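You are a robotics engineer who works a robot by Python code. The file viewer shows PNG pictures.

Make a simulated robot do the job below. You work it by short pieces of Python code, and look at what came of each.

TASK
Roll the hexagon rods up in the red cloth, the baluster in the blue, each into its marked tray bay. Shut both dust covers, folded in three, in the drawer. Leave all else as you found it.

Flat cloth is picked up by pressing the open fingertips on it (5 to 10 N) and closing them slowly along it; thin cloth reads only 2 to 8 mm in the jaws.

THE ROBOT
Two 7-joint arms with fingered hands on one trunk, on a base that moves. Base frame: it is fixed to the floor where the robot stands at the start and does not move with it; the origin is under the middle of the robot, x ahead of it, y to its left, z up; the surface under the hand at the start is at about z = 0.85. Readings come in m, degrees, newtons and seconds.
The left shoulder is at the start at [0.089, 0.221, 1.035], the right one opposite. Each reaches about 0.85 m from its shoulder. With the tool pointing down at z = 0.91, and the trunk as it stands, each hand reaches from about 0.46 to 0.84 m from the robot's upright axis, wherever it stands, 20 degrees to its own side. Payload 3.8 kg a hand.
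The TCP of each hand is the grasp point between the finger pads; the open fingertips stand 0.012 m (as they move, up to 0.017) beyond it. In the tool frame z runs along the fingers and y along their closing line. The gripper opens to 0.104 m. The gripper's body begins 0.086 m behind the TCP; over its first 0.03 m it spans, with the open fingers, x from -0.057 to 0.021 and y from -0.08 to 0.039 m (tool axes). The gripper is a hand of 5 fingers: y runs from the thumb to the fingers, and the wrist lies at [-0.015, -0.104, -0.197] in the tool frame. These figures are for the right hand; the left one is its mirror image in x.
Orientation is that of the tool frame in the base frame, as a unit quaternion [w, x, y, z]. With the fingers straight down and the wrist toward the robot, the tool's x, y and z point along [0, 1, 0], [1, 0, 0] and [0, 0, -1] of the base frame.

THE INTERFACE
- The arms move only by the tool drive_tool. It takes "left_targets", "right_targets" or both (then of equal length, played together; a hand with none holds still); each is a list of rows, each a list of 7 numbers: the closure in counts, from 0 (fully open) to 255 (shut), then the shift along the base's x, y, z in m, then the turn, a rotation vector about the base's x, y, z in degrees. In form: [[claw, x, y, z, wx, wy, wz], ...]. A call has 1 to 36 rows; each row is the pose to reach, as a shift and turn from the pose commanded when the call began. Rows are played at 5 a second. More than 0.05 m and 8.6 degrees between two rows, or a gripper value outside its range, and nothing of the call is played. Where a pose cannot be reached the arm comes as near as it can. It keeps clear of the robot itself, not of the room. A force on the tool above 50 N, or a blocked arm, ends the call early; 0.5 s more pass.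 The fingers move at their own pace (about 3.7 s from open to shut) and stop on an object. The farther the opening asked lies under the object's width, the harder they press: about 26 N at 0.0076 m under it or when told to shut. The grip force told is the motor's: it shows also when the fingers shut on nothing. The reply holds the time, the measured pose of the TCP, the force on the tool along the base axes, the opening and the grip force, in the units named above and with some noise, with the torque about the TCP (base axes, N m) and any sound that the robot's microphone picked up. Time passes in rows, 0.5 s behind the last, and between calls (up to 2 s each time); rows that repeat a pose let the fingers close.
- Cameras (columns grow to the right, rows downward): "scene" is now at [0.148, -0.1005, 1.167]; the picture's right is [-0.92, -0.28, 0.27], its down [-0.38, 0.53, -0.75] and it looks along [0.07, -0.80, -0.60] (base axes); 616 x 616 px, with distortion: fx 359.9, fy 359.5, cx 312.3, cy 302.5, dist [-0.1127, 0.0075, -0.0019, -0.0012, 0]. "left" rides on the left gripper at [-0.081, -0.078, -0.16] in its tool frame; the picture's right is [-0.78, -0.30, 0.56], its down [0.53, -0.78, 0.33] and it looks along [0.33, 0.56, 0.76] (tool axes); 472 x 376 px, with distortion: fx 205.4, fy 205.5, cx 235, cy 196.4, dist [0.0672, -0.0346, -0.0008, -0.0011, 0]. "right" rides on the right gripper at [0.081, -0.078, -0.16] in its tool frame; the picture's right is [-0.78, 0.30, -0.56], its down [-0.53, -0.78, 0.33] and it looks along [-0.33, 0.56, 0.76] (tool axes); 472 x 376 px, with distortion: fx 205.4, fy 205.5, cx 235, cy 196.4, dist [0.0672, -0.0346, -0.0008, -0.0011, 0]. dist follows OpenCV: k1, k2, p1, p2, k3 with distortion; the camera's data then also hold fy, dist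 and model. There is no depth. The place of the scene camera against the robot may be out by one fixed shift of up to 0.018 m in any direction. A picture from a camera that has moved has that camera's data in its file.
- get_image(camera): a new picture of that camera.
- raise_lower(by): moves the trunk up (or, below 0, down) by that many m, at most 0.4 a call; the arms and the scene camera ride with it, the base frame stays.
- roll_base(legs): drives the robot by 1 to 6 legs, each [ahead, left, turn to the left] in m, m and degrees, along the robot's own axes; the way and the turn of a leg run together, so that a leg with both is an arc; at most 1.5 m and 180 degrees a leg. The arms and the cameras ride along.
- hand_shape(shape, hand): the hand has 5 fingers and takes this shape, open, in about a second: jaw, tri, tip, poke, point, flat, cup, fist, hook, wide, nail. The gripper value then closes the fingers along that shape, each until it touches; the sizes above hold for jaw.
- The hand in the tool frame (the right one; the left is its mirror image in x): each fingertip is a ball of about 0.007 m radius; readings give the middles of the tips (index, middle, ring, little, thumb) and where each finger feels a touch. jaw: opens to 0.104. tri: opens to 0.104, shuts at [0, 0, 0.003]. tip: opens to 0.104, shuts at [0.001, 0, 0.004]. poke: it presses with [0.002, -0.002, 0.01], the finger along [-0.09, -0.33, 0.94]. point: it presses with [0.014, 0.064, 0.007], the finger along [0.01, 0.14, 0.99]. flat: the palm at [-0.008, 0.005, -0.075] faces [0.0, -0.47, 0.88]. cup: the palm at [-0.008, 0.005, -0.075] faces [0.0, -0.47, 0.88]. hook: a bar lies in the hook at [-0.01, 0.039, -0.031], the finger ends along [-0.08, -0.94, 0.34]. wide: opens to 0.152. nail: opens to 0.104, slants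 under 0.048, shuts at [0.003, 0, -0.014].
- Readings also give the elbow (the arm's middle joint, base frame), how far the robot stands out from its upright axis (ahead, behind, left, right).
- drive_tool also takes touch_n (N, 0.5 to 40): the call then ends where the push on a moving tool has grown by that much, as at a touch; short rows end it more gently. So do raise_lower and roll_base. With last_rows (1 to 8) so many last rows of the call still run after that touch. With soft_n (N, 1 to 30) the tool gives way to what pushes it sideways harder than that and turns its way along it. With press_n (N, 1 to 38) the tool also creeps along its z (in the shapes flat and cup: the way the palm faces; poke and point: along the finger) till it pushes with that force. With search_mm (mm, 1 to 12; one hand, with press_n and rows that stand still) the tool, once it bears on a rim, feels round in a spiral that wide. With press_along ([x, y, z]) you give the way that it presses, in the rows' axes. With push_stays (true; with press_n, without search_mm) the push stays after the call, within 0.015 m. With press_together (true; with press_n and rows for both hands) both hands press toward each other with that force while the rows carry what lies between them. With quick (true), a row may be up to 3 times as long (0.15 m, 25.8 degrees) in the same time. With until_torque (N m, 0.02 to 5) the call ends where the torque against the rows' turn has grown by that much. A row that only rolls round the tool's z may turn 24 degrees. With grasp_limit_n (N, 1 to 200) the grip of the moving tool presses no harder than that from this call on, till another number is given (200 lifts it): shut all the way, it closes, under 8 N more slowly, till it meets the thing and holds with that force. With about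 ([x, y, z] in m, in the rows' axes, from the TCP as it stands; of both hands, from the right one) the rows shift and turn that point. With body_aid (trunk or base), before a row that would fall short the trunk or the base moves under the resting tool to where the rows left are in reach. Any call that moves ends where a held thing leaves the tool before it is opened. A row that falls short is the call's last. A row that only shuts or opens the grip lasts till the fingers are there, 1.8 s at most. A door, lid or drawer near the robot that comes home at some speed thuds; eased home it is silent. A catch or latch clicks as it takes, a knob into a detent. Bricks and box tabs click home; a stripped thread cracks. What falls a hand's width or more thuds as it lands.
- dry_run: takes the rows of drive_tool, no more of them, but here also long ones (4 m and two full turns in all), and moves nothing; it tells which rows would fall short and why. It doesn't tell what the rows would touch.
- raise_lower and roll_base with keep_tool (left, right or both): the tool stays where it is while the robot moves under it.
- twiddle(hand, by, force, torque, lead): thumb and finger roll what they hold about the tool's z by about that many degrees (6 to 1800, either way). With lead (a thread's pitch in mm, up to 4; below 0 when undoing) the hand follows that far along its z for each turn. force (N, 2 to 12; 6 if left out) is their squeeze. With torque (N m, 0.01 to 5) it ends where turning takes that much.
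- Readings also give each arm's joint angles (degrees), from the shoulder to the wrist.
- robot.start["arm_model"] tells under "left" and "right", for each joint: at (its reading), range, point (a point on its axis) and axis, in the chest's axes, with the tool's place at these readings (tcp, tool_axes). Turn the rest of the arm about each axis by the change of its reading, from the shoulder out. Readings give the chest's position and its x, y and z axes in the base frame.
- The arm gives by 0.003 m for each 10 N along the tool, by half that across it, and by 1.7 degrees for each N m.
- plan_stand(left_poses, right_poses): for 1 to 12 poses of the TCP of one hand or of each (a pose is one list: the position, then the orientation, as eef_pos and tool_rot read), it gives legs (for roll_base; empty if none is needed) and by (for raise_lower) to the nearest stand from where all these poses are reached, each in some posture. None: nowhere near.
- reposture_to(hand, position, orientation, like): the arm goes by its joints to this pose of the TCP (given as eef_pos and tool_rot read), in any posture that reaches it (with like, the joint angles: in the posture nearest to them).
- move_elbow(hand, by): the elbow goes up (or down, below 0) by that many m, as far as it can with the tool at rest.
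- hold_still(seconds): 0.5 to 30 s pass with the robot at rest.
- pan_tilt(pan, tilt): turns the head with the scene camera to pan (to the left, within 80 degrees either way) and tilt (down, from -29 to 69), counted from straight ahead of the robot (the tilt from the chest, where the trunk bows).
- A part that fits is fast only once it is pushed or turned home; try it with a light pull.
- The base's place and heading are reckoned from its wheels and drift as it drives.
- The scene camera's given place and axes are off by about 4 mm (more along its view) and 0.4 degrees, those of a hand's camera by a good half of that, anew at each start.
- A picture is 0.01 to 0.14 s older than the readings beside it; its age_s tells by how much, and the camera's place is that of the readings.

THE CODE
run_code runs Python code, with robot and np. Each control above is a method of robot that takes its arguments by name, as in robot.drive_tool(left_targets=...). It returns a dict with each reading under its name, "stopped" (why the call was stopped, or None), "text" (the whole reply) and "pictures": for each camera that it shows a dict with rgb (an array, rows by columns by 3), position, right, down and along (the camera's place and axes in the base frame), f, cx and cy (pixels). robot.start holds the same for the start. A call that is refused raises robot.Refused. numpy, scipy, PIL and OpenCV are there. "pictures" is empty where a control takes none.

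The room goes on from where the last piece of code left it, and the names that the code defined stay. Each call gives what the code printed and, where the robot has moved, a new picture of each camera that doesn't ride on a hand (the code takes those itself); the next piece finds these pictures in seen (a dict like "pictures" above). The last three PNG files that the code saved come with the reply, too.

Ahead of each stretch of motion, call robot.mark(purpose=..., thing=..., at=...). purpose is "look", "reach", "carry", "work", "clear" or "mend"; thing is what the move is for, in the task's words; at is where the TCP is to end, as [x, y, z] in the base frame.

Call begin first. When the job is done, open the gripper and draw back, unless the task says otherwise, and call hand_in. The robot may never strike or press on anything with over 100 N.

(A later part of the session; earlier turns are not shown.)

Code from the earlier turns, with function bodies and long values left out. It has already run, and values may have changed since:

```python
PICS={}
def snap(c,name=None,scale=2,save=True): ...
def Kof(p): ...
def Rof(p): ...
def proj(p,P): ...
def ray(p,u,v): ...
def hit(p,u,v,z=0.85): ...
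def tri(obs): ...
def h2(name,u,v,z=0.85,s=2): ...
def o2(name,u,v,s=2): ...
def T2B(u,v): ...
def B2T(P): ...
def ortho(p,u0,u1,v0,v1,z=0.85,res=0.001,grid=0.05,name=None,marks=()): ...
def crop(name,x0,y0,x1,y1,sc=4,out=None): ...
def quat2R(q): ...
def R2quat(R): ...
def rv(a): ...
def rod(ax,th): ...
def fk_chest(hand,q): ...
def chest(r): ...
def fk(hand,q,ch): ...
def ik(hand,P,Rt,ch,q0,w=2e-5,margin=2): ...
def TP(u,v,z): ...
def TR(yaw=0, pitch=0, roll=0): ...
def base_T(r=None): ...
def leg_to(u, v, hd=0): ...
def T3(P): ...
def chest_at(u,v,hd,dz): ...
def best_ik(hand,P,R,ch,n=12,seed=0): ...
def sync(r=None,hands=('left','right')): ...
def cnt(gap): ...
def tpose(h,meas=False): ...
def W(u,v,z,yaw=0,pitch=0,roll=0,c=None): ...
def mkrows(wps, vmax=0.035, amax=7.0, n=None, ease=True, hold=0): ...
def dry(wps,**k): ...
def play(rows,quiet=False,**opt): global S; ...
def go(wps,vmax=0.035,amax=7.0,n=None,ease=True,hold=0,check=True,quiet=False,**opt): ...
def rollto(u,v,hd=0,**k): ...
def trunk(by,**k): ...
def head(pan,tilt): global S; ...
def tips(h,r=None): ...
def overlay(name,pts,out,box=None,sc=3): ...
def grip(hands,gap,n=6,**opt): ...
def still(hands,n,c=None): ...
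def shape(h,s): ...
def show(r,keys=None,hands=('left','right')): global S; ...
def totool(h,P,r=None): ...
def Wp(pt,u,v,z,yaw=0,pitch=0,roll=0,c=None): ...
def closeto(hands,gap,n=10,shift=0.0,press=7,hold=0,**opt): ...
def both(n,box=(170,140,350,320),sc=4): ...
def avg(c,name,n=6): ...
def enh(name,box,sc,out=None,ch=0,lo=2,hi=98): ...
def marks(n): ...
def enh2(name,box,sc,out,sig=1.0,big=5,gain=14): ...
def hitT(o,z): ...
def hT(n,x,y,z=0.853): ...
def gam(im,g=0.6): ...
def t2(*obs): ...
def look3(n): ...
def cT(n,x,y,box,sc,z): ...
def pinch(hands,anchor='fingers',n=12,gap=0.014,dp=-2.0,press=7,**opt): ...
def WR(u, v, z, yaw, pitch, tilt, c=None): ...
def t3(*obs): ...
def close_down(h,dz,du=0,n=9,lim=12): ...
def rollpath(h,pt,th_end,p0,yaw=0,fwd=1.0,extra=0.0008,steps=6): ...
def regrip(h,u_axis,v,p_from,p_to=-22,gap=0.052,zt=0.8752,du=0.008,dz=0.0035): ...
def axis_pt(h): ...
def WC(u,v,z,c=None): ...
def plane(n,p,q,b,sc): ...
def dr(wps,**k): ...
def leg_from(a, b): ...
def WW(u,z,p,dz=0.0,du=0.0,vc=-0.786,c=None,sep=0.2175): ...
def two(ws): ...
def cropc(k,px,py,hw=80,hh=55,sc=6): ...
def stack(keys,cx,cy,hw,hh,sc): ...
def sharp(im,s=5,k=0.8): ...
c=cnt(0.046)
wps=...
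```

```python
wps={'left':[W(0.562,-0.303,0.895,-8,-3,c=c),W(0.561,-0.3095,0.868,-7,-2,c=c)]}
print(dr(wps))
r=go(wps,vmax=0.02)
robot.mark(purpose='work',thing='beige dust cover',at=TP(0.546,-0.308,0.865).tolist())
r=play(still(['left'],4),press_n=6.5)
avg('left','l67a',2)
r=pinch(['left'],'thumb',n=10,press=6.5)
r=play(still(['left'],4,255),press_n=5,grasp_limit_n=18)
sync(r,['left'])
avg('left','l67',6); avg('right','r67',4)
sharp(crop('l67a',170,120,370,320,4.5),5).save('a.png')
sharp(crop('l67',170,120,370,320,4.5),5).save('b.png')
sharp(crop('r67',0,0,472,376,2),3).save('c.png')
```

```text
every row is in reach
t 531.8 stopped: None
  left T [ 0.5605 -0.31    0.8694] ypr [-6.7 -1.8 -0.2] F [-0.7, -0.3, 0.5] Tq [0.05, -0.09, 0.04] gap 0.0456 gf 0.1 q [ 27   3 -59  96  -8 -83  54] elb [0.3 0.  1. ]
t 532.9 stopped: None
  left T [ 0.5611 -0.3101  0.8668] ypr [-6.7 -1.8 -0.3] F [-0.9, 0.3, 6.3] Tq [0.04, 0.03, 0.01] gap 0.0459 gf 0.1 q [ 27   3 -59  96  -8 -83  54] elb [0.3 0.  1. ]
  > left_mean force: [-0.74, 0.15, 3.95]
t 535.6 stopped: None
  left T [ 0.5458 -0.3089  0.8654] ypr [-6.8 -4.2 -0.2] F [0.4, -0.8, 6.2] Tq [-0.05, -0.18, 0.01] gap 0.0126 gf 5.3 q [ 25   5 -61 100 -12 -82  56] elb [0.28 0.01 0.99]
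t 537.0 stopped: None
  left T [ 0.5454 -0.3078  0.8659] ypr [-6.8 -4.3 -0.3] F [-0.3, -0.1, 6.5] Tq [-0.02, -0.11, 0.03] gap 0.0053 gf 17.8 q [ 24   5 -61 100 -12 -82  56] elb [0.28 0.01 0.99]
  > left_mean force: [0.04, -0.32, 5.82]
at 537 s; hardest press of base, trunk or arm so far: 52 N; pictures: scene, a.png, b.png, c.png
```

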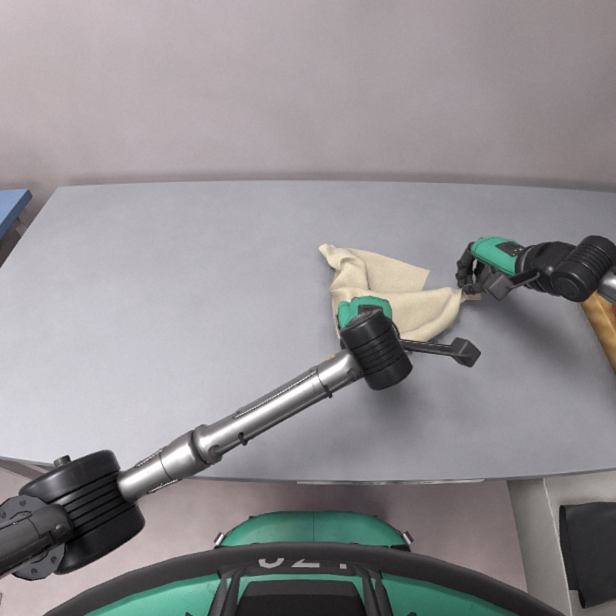

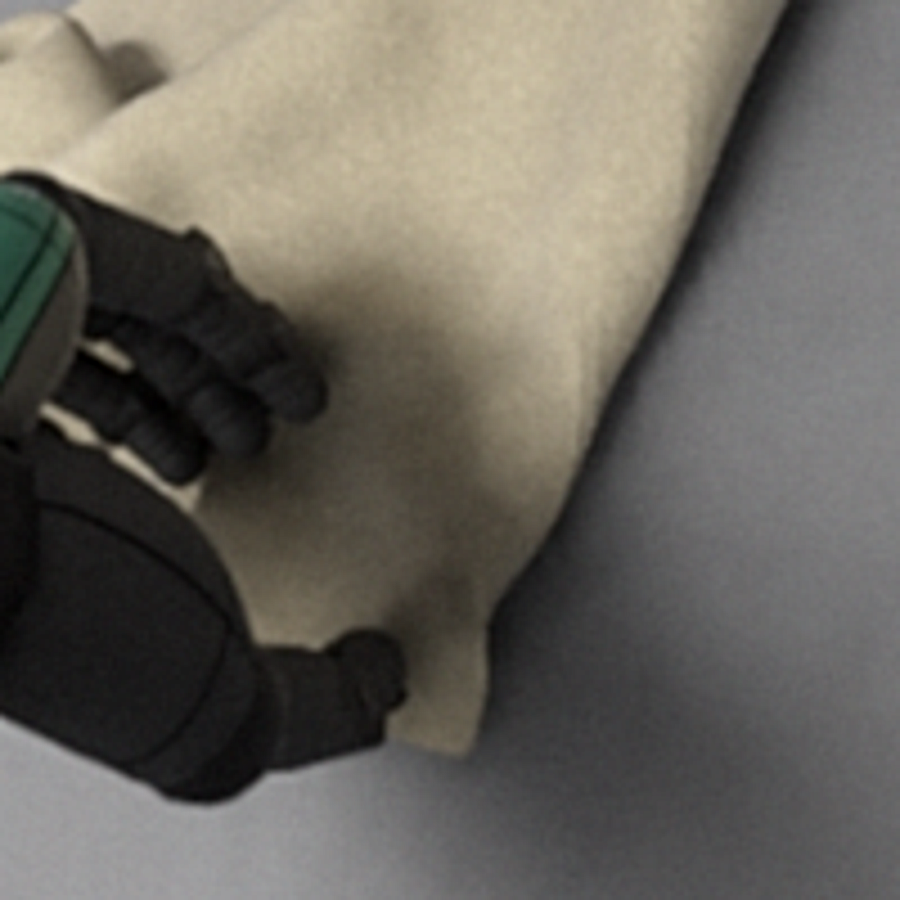

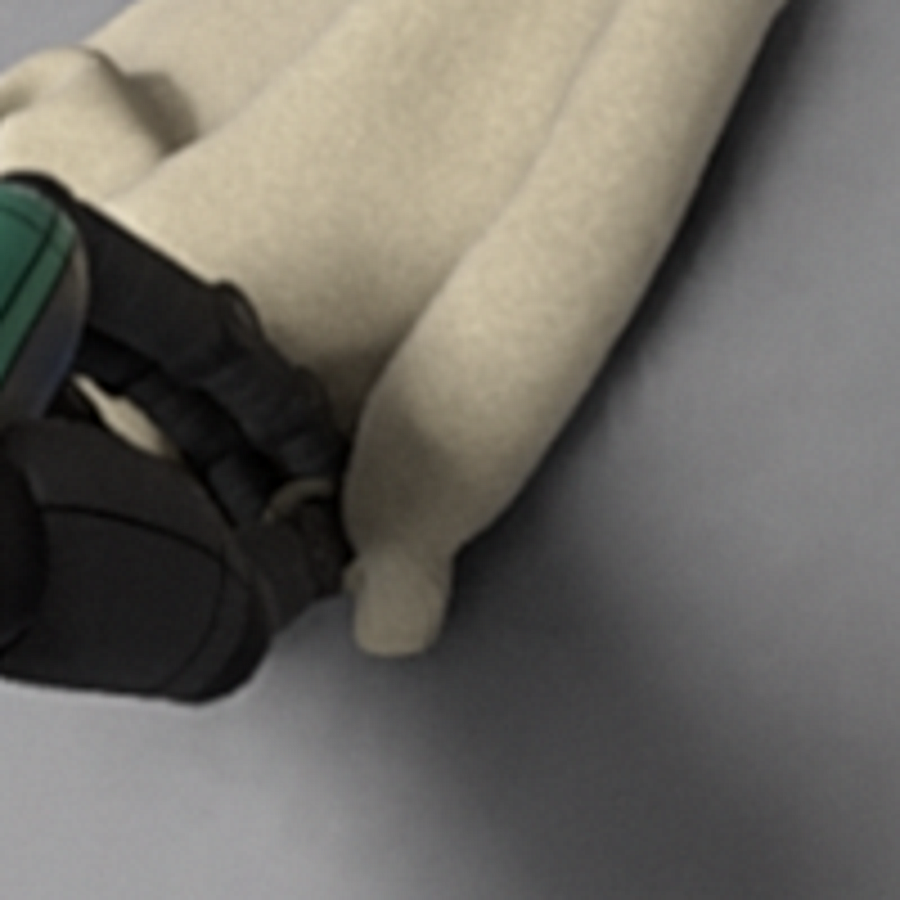

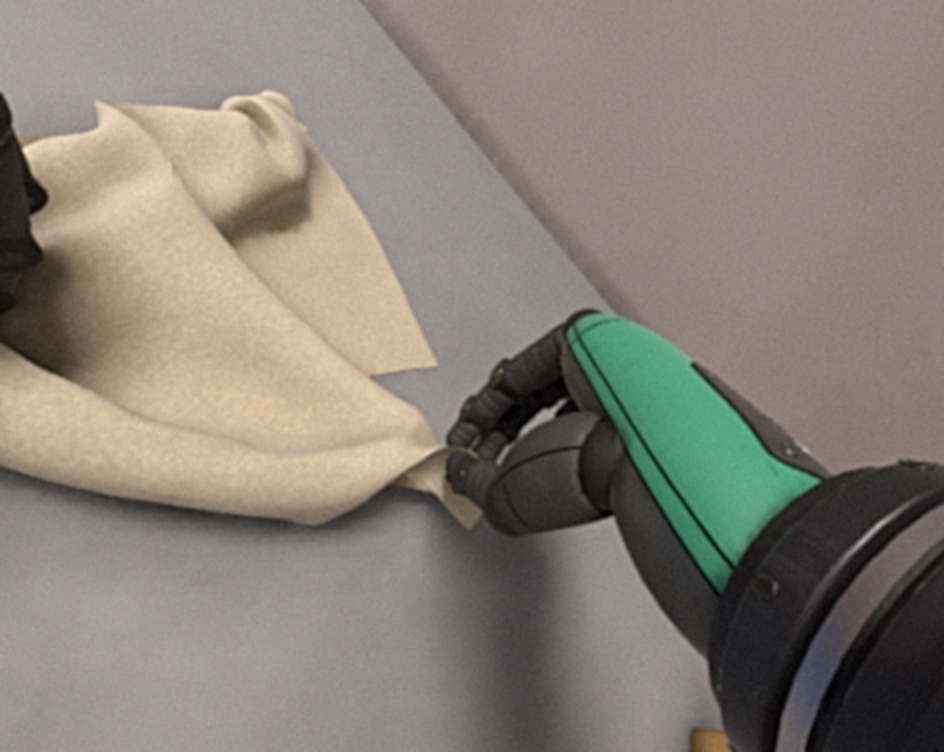

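```python
def PW(u,z,p,vc=-0.21,sep=0.205,yl=-32,yr=10,c=None,du=0.0,dz=0.0,tilt=None):
    # lean both hands about the v axis
    return (WR(u+du,vc+sep/2,z+dz,yl,-3,p,c),WR(u,vc-sep/2,z,yr,-3,p,c))
def two2(ws): return {'left':[w[0] for w in ws],'right':[w[1] for w in ws]}
first=(WR(0.565,-0.27,0.93,-15,-4,-3),WR(0.635,-0.455,0.94,14,-6,-3))
for uT,zT,pT in [(0.90,1.37,-35),(0.90,1.37,-50),(0.94,1.37,-50),(0.86,1.37,-35)]:
    ws=[first,PW(0.66,1.04,-12,vc=-0.29),PW(0.78,1.22,-25,vc=-0.24),PW(uT,zT,pT)]
    print(uT,zT,pT,dr(two2(ws))[:300])
ws=[first,PW(0.66,1.04,-12,vc=-0.29),PW(0.78,1.22,-25,vc=-0.24),PW(0.92,1.37,-45),PW(0.80,1.20,-30),PW(0.64,1.03,-15),PW(0.50,0.875,0)]
print(dr(two2(ws))[:600])
```

```text
0.9 1.37 -35 every row is in reach
0.9 1.37 -50 every row is in reach
0.94 1.37 -50 every row is in reach
0.86 1.37 -35 every row is in reach
Traceback (most recent call last):
  File "code194", line 10, in <module>
    print(dr(two2(ws))[:600])
          ~~^^^^^^^^^^
  File "code154", line 2, in dr
    rows=mkrows(wps,**k); t=robot.dry_run(**{h+'_targets':v.tolist() for h,v in rows.items()})['text']; return t.split('\n')[0][:260]
                            ~~~~~~~~~~~~~^^^^^^^^^^^^^^^^^^^^^^^^^^^^^^^^^^^^^^^^^^^^^^^^^^^^^
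Refused: the rows must be a list of 1 to 36 entries
at 537 s; hardest press of base, trunk or arm so far: 52 N; pictures: scene
```

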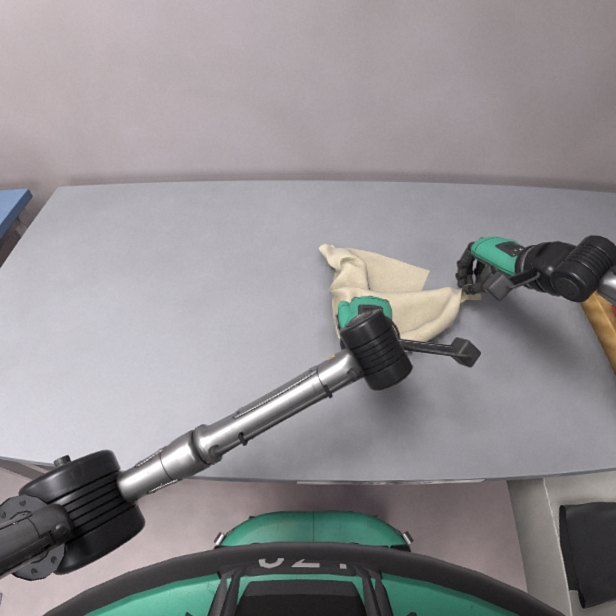

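```python
robot.mark(purpose='work',thing='beige dust cover',at=TP(0.78,-0.34,1.22).tolist())
ws=[first,PW(0.66,1.04,-12,vc=-0.29,sep=0.2),PW(0.77,1.21,-24,vc=-0.24,sep=0.2)]
r=go(two2(ws),vmax=0.03)
snap('left','l68'); snap('right','r68'); snap('scene','c68')
sharp(crop('l68',0,0,472,376,2),3).save('a.png')
sharp(crop('r68',0,0,472,376,2),3).save('b.png')
sharp(crop('c68',180,30,480,330,3),4).save('c.png')
```

```text
t 541.2 stopped: None
  left T [ 0.7702 -0.1399  1.2073] ypr [-35.  -22.6  13.9] F [-1.2, 0.0, 0.3] Tq [0.03, -0.04, 0.06] gap 0.0039 gf 18.1 q [ 63  21 -34  94  35 -74   4] elb [0.41 0.1  1.14]
  right T [ 0.77   -0.3404  1.2125] ypr [ 11.4 -26.6  -4.8] F [0.6, 0.5, -0.6] Tq [-0.05, 0.01, -0.06] gap 0.0062 gf 17.8 q [ 65  33 -41 101  29 -75  32] elb [ 0.4  -0.57  1.16]
at 543 s; hardest press of base, trunk or arm so far: 52 N; pictures: scene, a.png, b.png, c.png
```

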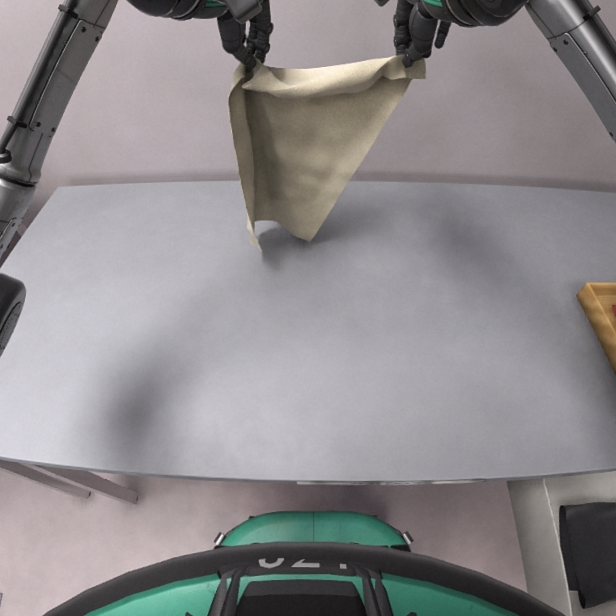

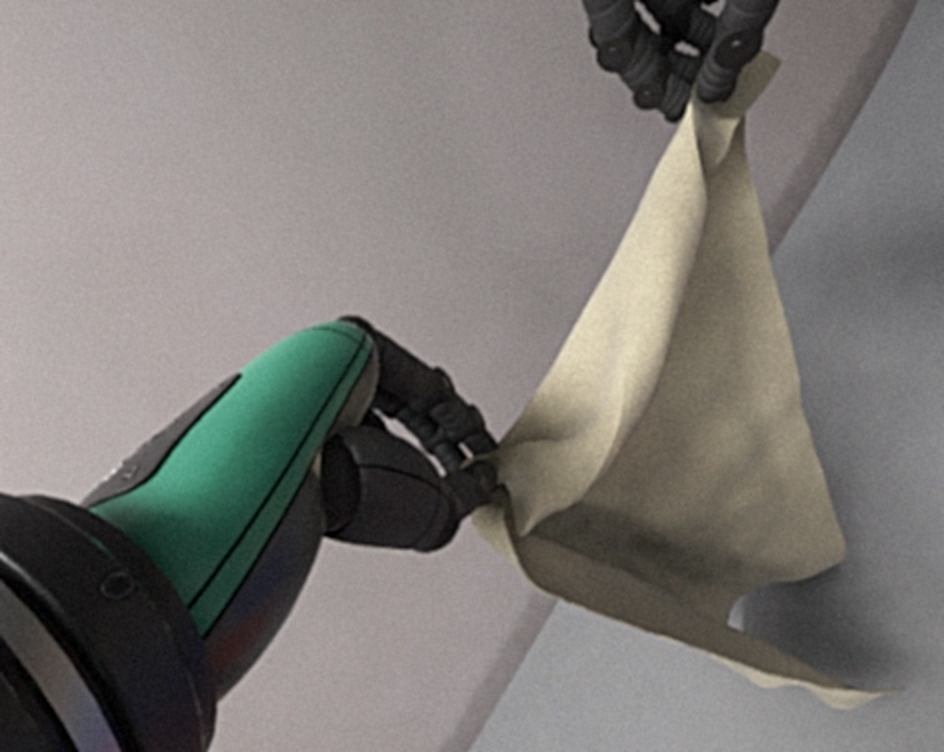

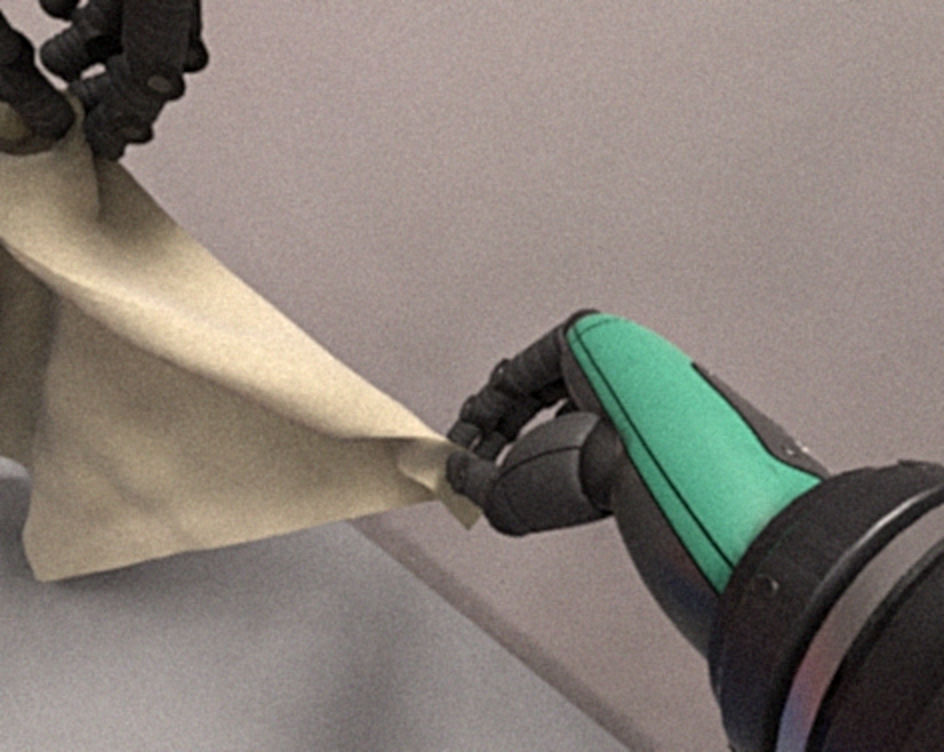

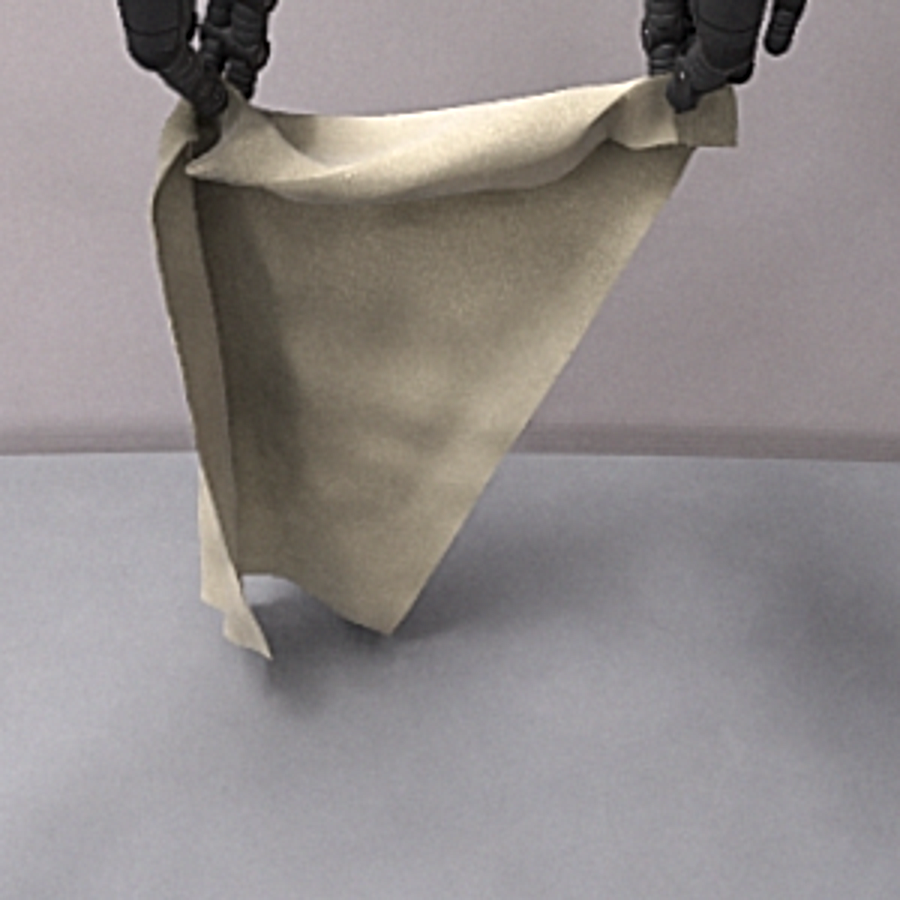

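```python
avg('left','l69',6); avg('right','r69',6); avg('scene','c69',6)
sharp(crop('l69',0,0,472,376,2),3).save('a.png')
sharp(crop('r69',0,0,472,376,2),3).save('b.png')
sharp(crop('c69',180,30,480,330,3),4).save('c.png')
```

```text
at 546 s; hardest press of base, trunk or arm so far: 52 N; pictures: a.png, b.png, c.png
```

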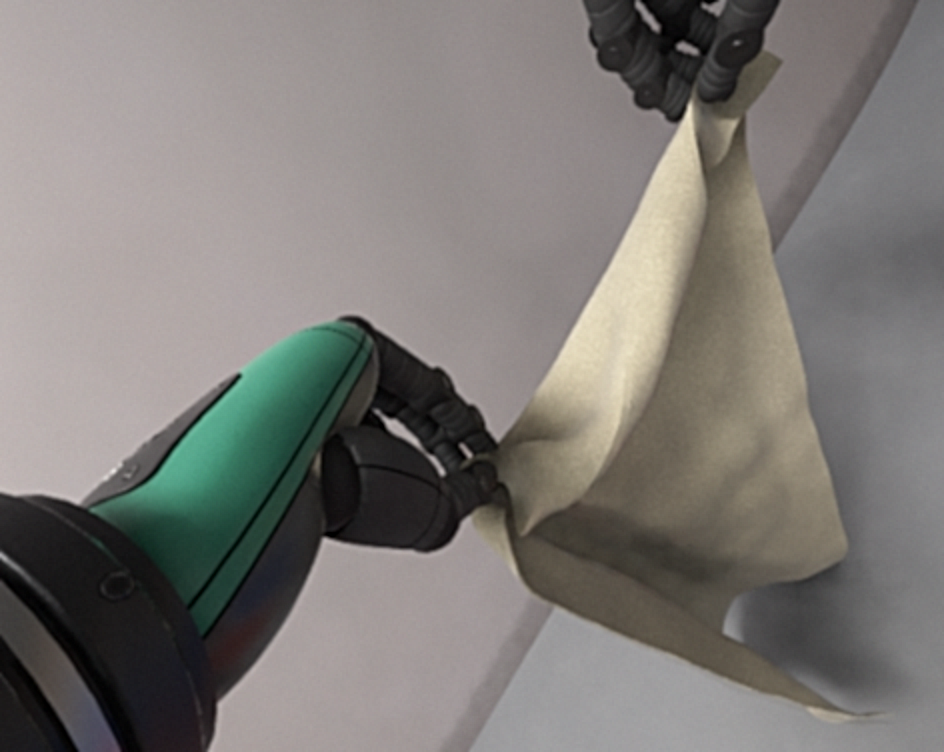

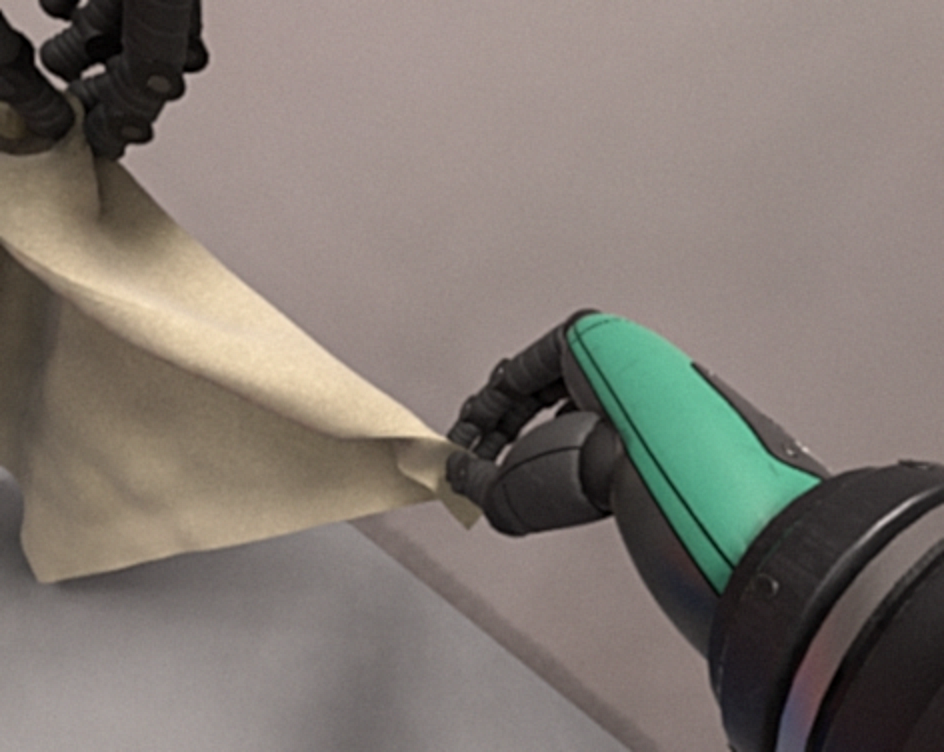

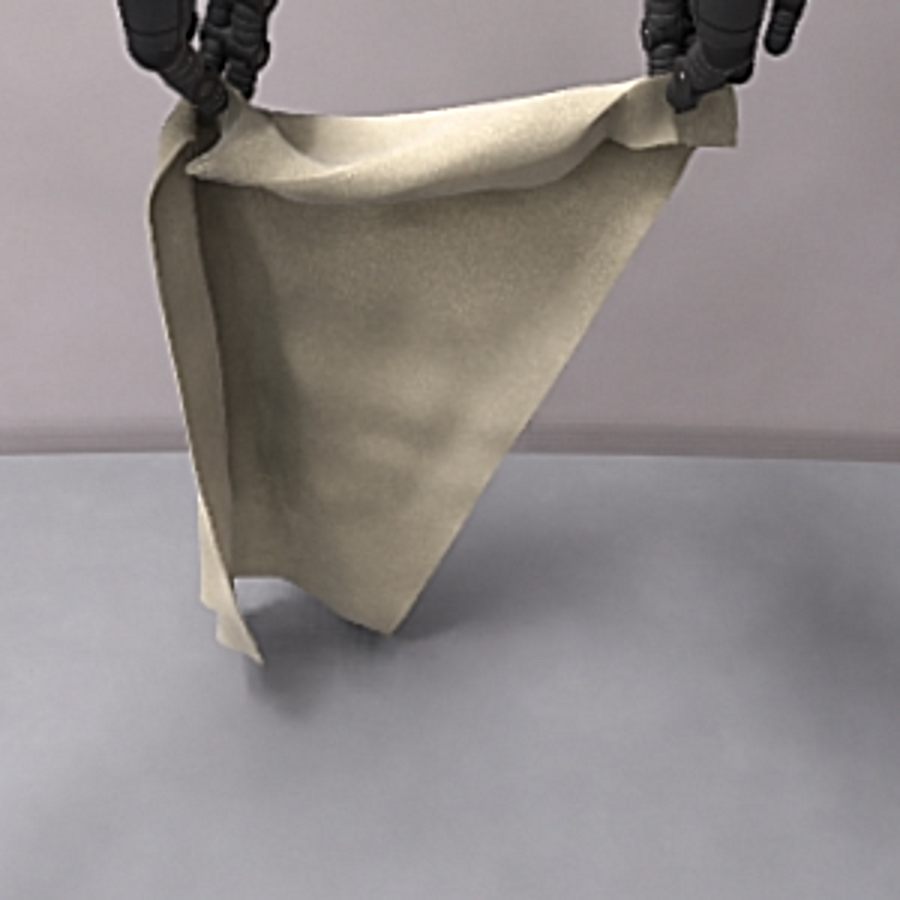

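```python
C=(180,30)
print('F',t3(('c69',388,635,C,3),('l69',845,556,(0,0),2),('r69',42,583,(0,0),2)))
print('L',t3(('c69',263,666,C,3),('l69',888,715,(0,0),2)))
print('bend',t3(('c69',234,580,C,3),('l69',727,628,(0,0),2)))
print('R',t3(('c69',736,146,C,3),('l69',779,60,(0,0),2),('r69',471,529,(0,0),2)))
print('N',t3(('c69',189,172,C,3),('l69',524,537,(0,0),2)))
print('redge',t3(('c69',692,150,C,3),('l69',745,120,(0,0),2),('r69',436,500,(0,0),2)))
print('lshoulder',t3(('c69',151,205,C,3),('l69',535,590,(0,0),2)))
```

```text
F (array([ 0.7895, -0.2088,  0.8707]), array([0.0071, 0.0071, 0.0055]))
L (array([ 0.7064, -0.1311,  0.9216]), array([0.0023, 0.0023]))
bend (array([ 0.8173, -0.1054,  0.895 ]), array([0.0078, 0.0078]))
R (array([ 0.7495, -0.3568,  1.1993]), array([0.0009, 0.0034, 0.0041]))
N (array([ 0.7456, -0.1221,  1.1855]), array([0.0048, 0.0048]))
redge (array([ 0.7604, -0.3399,  1.1914]), array([0.0006, 0.0038, 0.0033]))
lshoulder (array([ 0.7382, -0.1053,  1.1735]), array([0.0056, 0.0056]))
at 546 s; hardest press of base, trunk or arm so far: 52 N; pictures: none, as the robot has not moved
```

```python
robot.mark(purpose='work',thing='beige dust cover',at=TP(0.87,-0.32,1.27).tolist())
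ws=[(WR(0.87,-0.125,1.20,-12,-3,-26),WR(0.87,-0.32,1.272,12,-3,-30))]
print(dr(two2(ws)))
r=go(two2(ws),vmax=0.014)
robot.hold_still(seconds=0.5)
avg('left','l70',3); avg('right','r70',3); avg('scene','c70',3)
sharp(crop('l70',0,0,472,376,2),3).save('a.png')
sharp(crop('r70',0,0,472,376,2),3).save('b.png')
sharp(crop('c70',180,0,480,300,3),4).save('c.png')
```

```text
every row is in reach
t 548.4 stopped: None
  left T [ 0.8698 -0.1242  1.1971] ypr [-13.6 -28.    6.3] F [-1.5, -0.1, 0.8] Tq [0.01, 0.0, 0.02] gap 0.0039 gf 17.8 q [ 68  11 -34  71  18 -62  17] elb [0.44 0.05 1.16]
  right T [ 0.87   -0.3191  1.2744] ypr [ 14.3 -32.3  -7.3] F [0.5, 1.2, -0.7] Tq [-0.06, -0.02, -0.12] gap 0.0062 gf 18.3 q [ 79  19 -42  72  28 -61  21] elb [ 0.44 -0.51  1.21]
at 549 s; hardest press of base, trunk or arm so far: 52 N; pictures: scene, a.png, b.png, c.png
```

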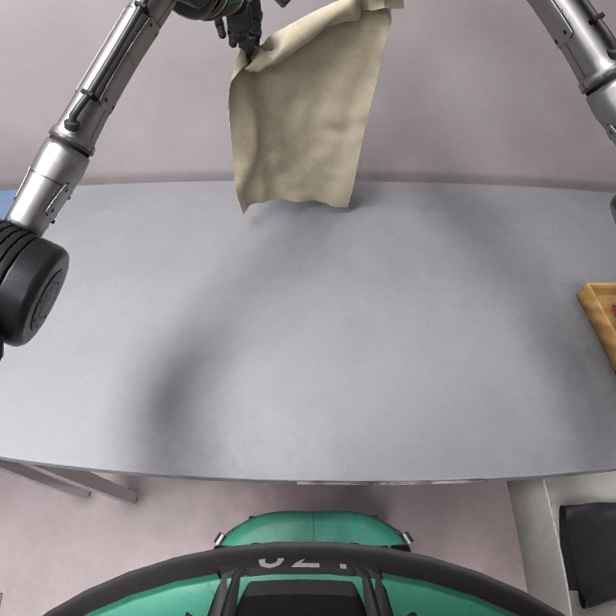

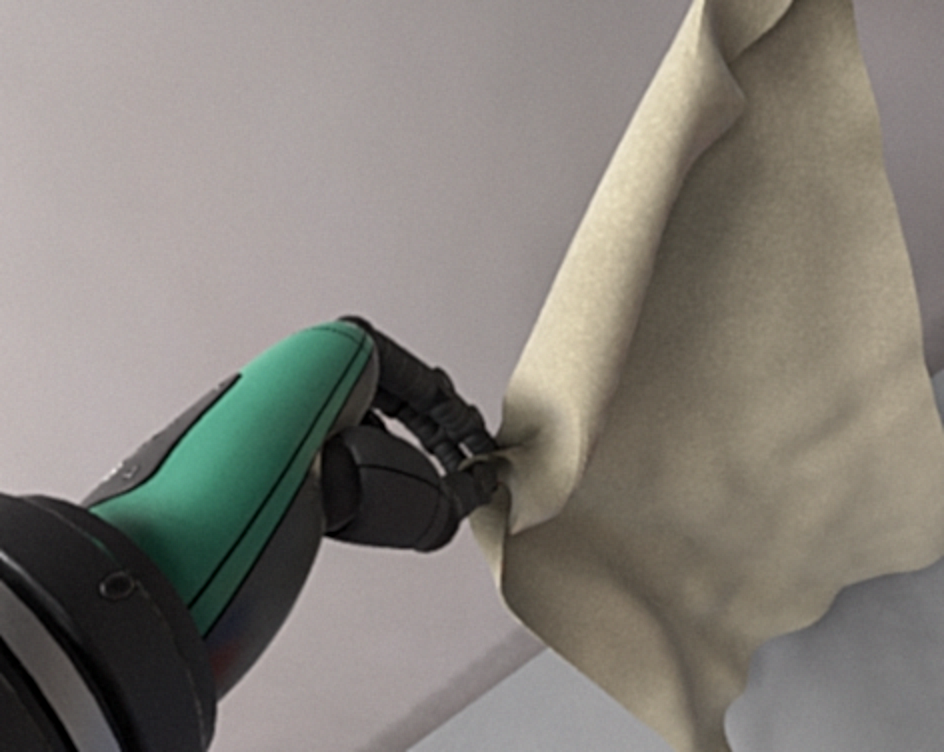

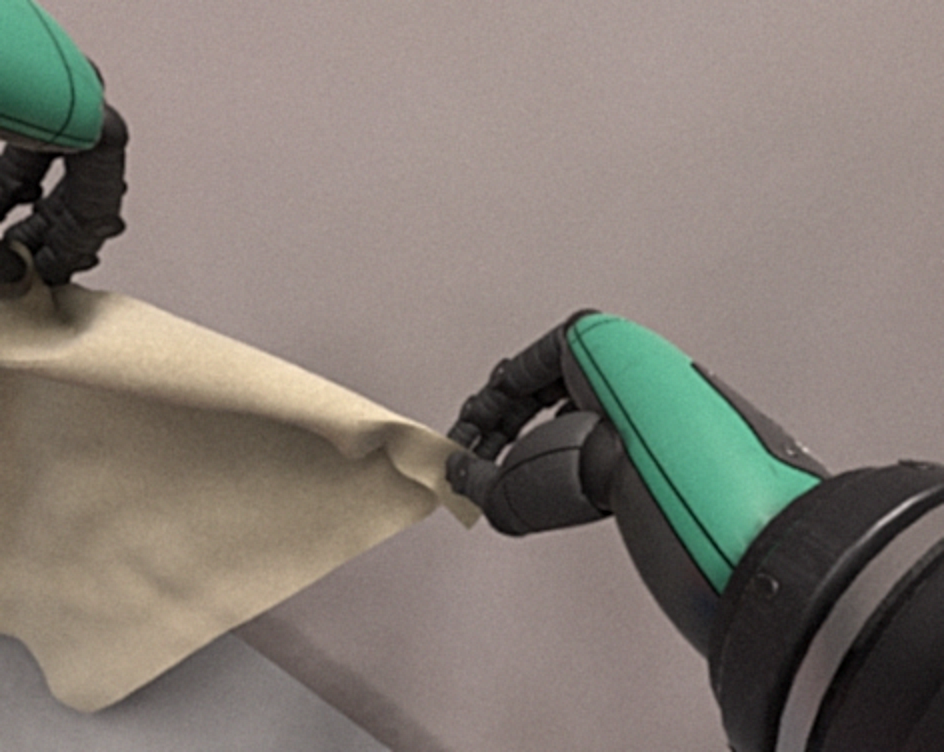

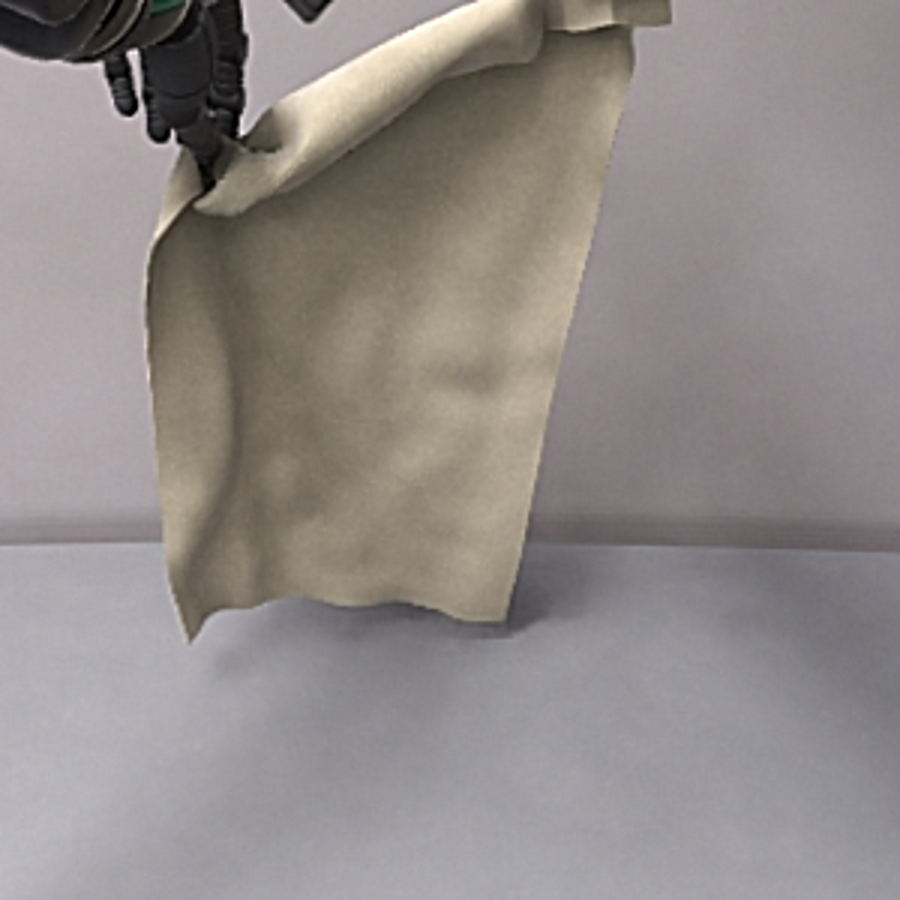

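```python
C=(180,0)
print('F',t3(('c70',505,622,C,3),('r70',90,713,(0,0),2)))
print('mid',t3(('c70',292,597,C,3),('l70',757,645,(0,0),2)))
print('L guess',cT('c70',189,643,C,3,0.90))
def LR(ul,zl,ur,zr,pl,pr): return (WR(ul,-0.123,zl,-14,-3,pl),WR(ur,-0.318,zr,12,-3,pr))
lay=[LR(0.885,1.172,0.885,1.249,-26,-30),LR(0.80,1.105,0.80,1.182,-22,-25),LR(0.68,0.992,0.68,1.069,-13,-16),LR(0.568,0.885,0.562,0.957,-2,-6),LR(0.56,0.874,0.487,0.878,0,2)]
print(dr(two2(lay)))
```

```text
F (array([ 0.9057, -0.2887,  0.8669]), array([0.0002, 0.0002]))
mid (array([ 0.9004, -0.1355,  0.8929]), array([0.0041, 0.0041]))
L guess [ 0.8395 -0.0648  0.9   ]
every row is in reach
at 549 s; hardest press of base, trunk or arm so far: 52 N; pictures: scene
```

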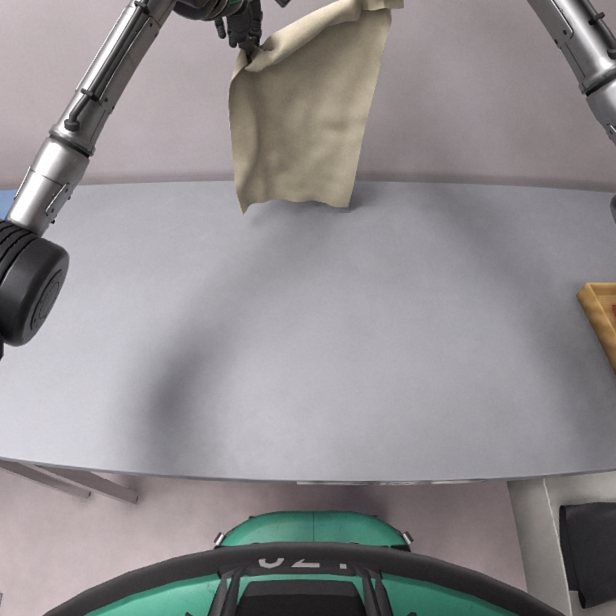

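```python
robot.mark(purpose='work',thing='beige dust cover',at=TP(0.488,-0.313,0.878).tolist())
def LR(ul,zl,ur,zr,pl,pr): return (WR(ul,-0.123,zl,-16,-3,pl),WR(ur,-0.313,zr,12,-3,pr))
lay=[LR(0.838,1.155,0.838,1.241,-24,-28),LR(0.72,1.028,0.72,1.116,-15,-19),LR(0.586,0.888,0.583,0.975,-2,-7),LR(0.576,0.874,0.488,0.878,0,2)]
print(dr(two2(lay)))
r=go(two2(lay),vmax=0.024)
avg('left','l71',4); avg('right','r71',4); avg('scene','c71',6)
sharp(crop('l71',0,0,472,376,2),3).save('a.png')
sharp(crop('r71',0,0,472,376,2),3).save('b.png')
sharp(crop('c71',170,170,470,430,3),4).save('c.png')
```

```text
every row is in reach
t 555.4 stopped: None
  left T [ 0.575  -0.1229  0.8715] ypr [-16.   -2.6   0.1] F [-0.8, -0.6, 1.0] Tq [0.04, -0.13, 0.03] gap 0.0039 gf 17.9 q [ 16  33 -41 117  13 -69  34] elb [0.24 0.16 1.02]
  right T [ 0.488  -0.3129  0.8801] ypr [12.1 -1.4  0.3] F [0.8, 0.2, -0.1] Tq [0.0, 0.04, -0.01] gap 0.0062 gf 18.5 q [ 18  52 -55 134  10 -72  58] elb [ 0.23 -0.64  1.07]
at 555 s; hardest press of base, trunk or arm so far: 52 N; pictures: scene, a.png, b.png, c.png
```

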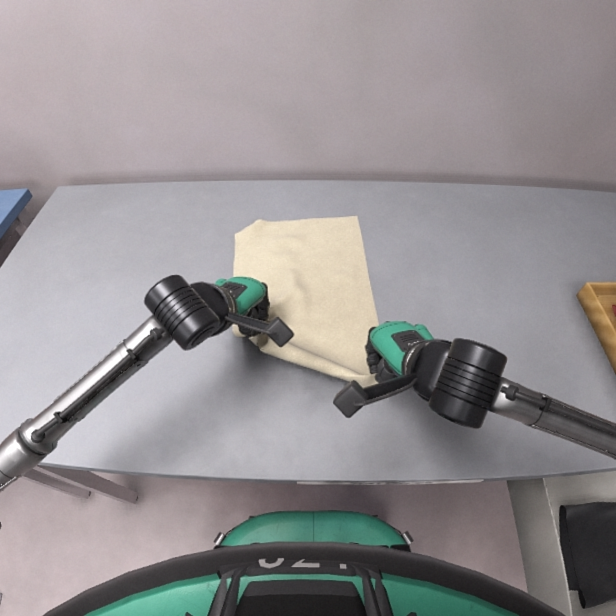

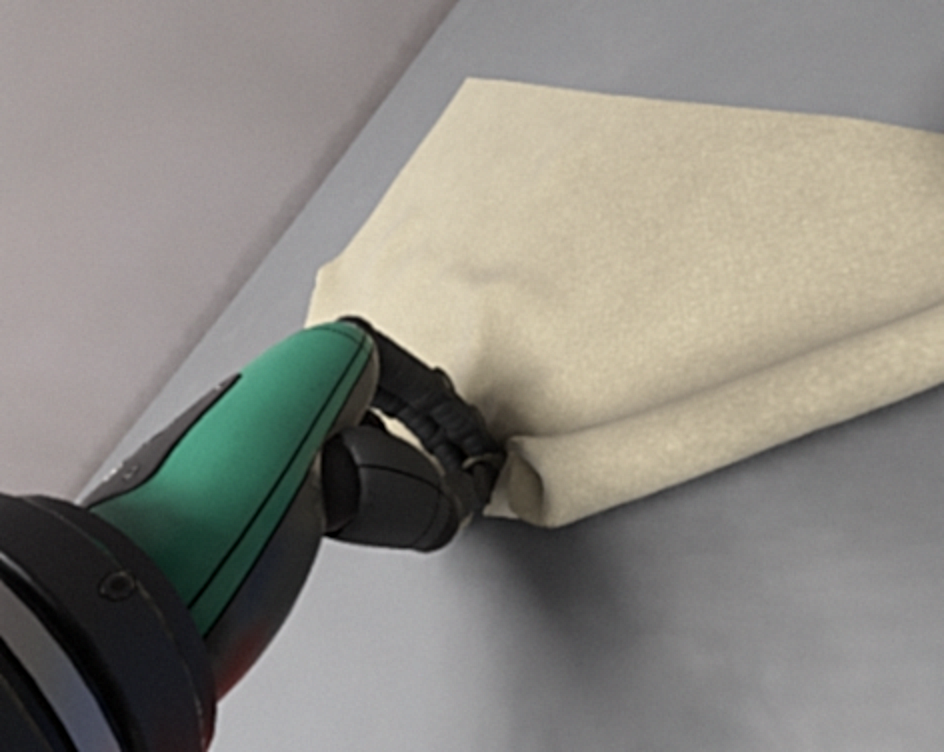

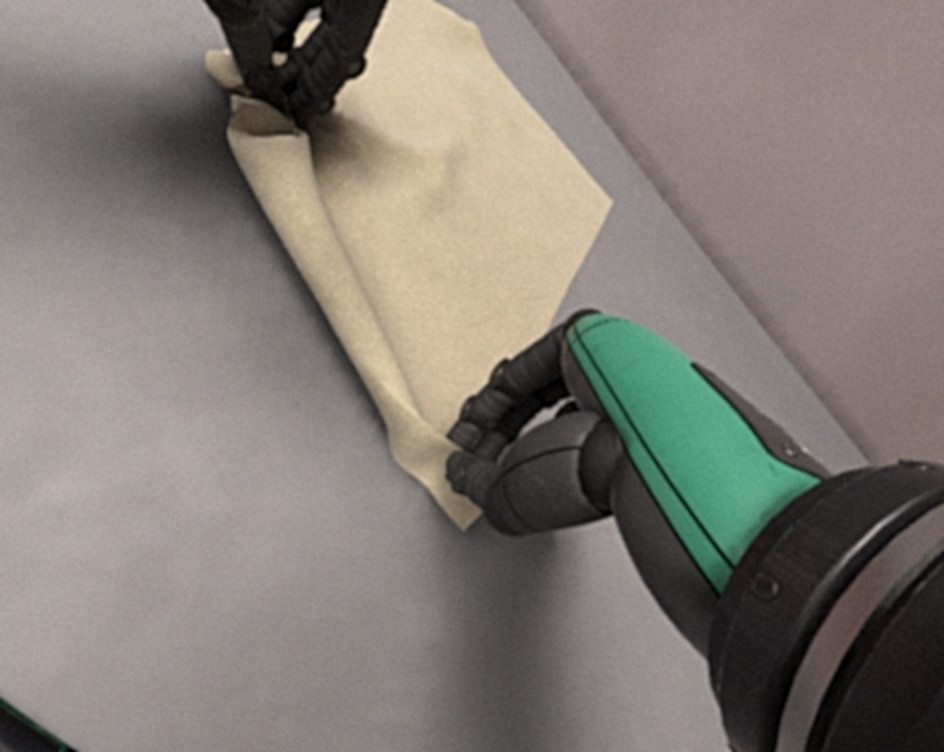

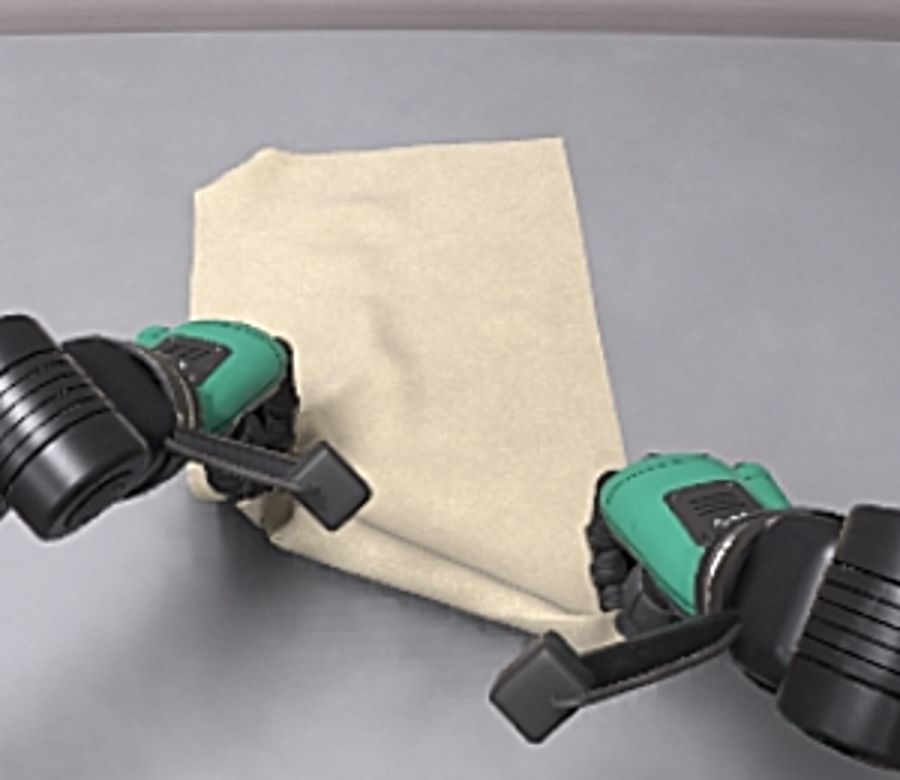

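```python
C=(170,170)
for nm,(x,y) in dict(F=(562,138),far=(400,147),Lf1=(270,150),Lf2=(196,192),le=(191,310),le2=(187,480),re=(597,320),re2=(624,455)).items():
    print(nm,cT('c71',x,y,C,3,0.855))
print('r: F',hT('r71',613,203,0.855),'re',hT('r71',551,325,0.855),'R',hT('r71',465,530,0.865),hT('r71',465,530,0.875))
print('l: F',hT('l71',468,78,0.855),'re',hT('l71',700,101,0.855),hT('l71',940,133,0.855),'Lf1',hT('l71',318,271,0.857))
```

```text
F [ 0.8892 -0.3087  0.855 ]
far [ 0.8779 -0.1878  0.855 ]
Lf1 [ 0.8749 -0.0917  0.855 ]
Lf2 [ 0.8289 -0.043   0.855 ]
le [ 0.715  -0.0554  0.855 ]
le2 [ 0.5837 -0.0709  0.855 ]
re [ 0.7067 -0.317   0.855 ]
re2 [ 0.6015 -0.323   0.855 ]
r: F [ 0.8851 -0.3116  0.855 ] re [ 0.6499 -0.3225  0.855 ] R [ 0.4723 -0.3343  0.865 ] [ 0.4676 -0.3295  0.875 ]
l: F [ 0.8845 -0.3185  0.855 ] re [ 0.6466 -0.3303  0.855 ] [ 0.5445 -0.3345  0.855 ] Lf1 [ 0.8805 -0.0978  0.857 ]
at 555 s; hardest press of base, trunk or arm so far: 52 N; pictures: none, as the robot has not moved
```

```python
robot.mark(purpose='clear',thing='beige dust cover',at=TP(0.50,-0.313,0.92).tolist())
c=cnt(0.04)
r=go({'left':[WR(0.576,-0.123,0.880,-16,-3,0,c)],'right':[WR(0.488,-0.313,0.881,12,-3,2,c)]},n=6,quiet=True)
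robot.mark(purpose='reach',thing='beige dust cover',at=TP(0.735,-0.295,0.868).tolist())
c=cnt(0.055)
wps={'left':[W(0.59,-0.118,0.925,-14,-4,c=c),W(0.68,-0.085,0.965,-9,-5,c=c)],'right':[W(0.51,-0.313,0.93,11,-3,c=c),W(0.68,-0.298,0.965,6,-5,c=c)]}
r=go(wps,vmax=0.03)
avg('left','l72',6); avg('right','r72',6); avg('scene','c72',8)
sharp(crop('l72',0,0,472,376,2),3).save('a.png')
sharp(crop('r72',0,0,472,376,2),3).save('b.png')
sharp(crop('c72',170,170,470,430,3),4).save('c.png')
```

```text
t 559.7 stopped: None
  left T [ 0.6798 -0.0852  0.963 ] ypr [-9.1 -4.7  0.4] F [-1.0, 0.3, -0.2] Tq [-0.05, -0.15, 0.0] gap 0.0543 gf 0.0 q [ 33  28 -34 106  21 -77  30] elb [0.32 0.14 1.04]
  right T [ 0.6802 -0.2973  0.9671] ypr [ 6.4 -4.8 -0.3] F [0.2, 0.8, -0.1] Tq [-0.11, 0.03, -0.06] gap 0.0538 gf 0.0 q [ 44  32 -50 105  23 -77  45] elb [ 0.35 -0.56  1.08]
at 560 s; hardest press of base, trunk or arm so far: 52 N; pictures: scene, a.png, b.png, c.png
```

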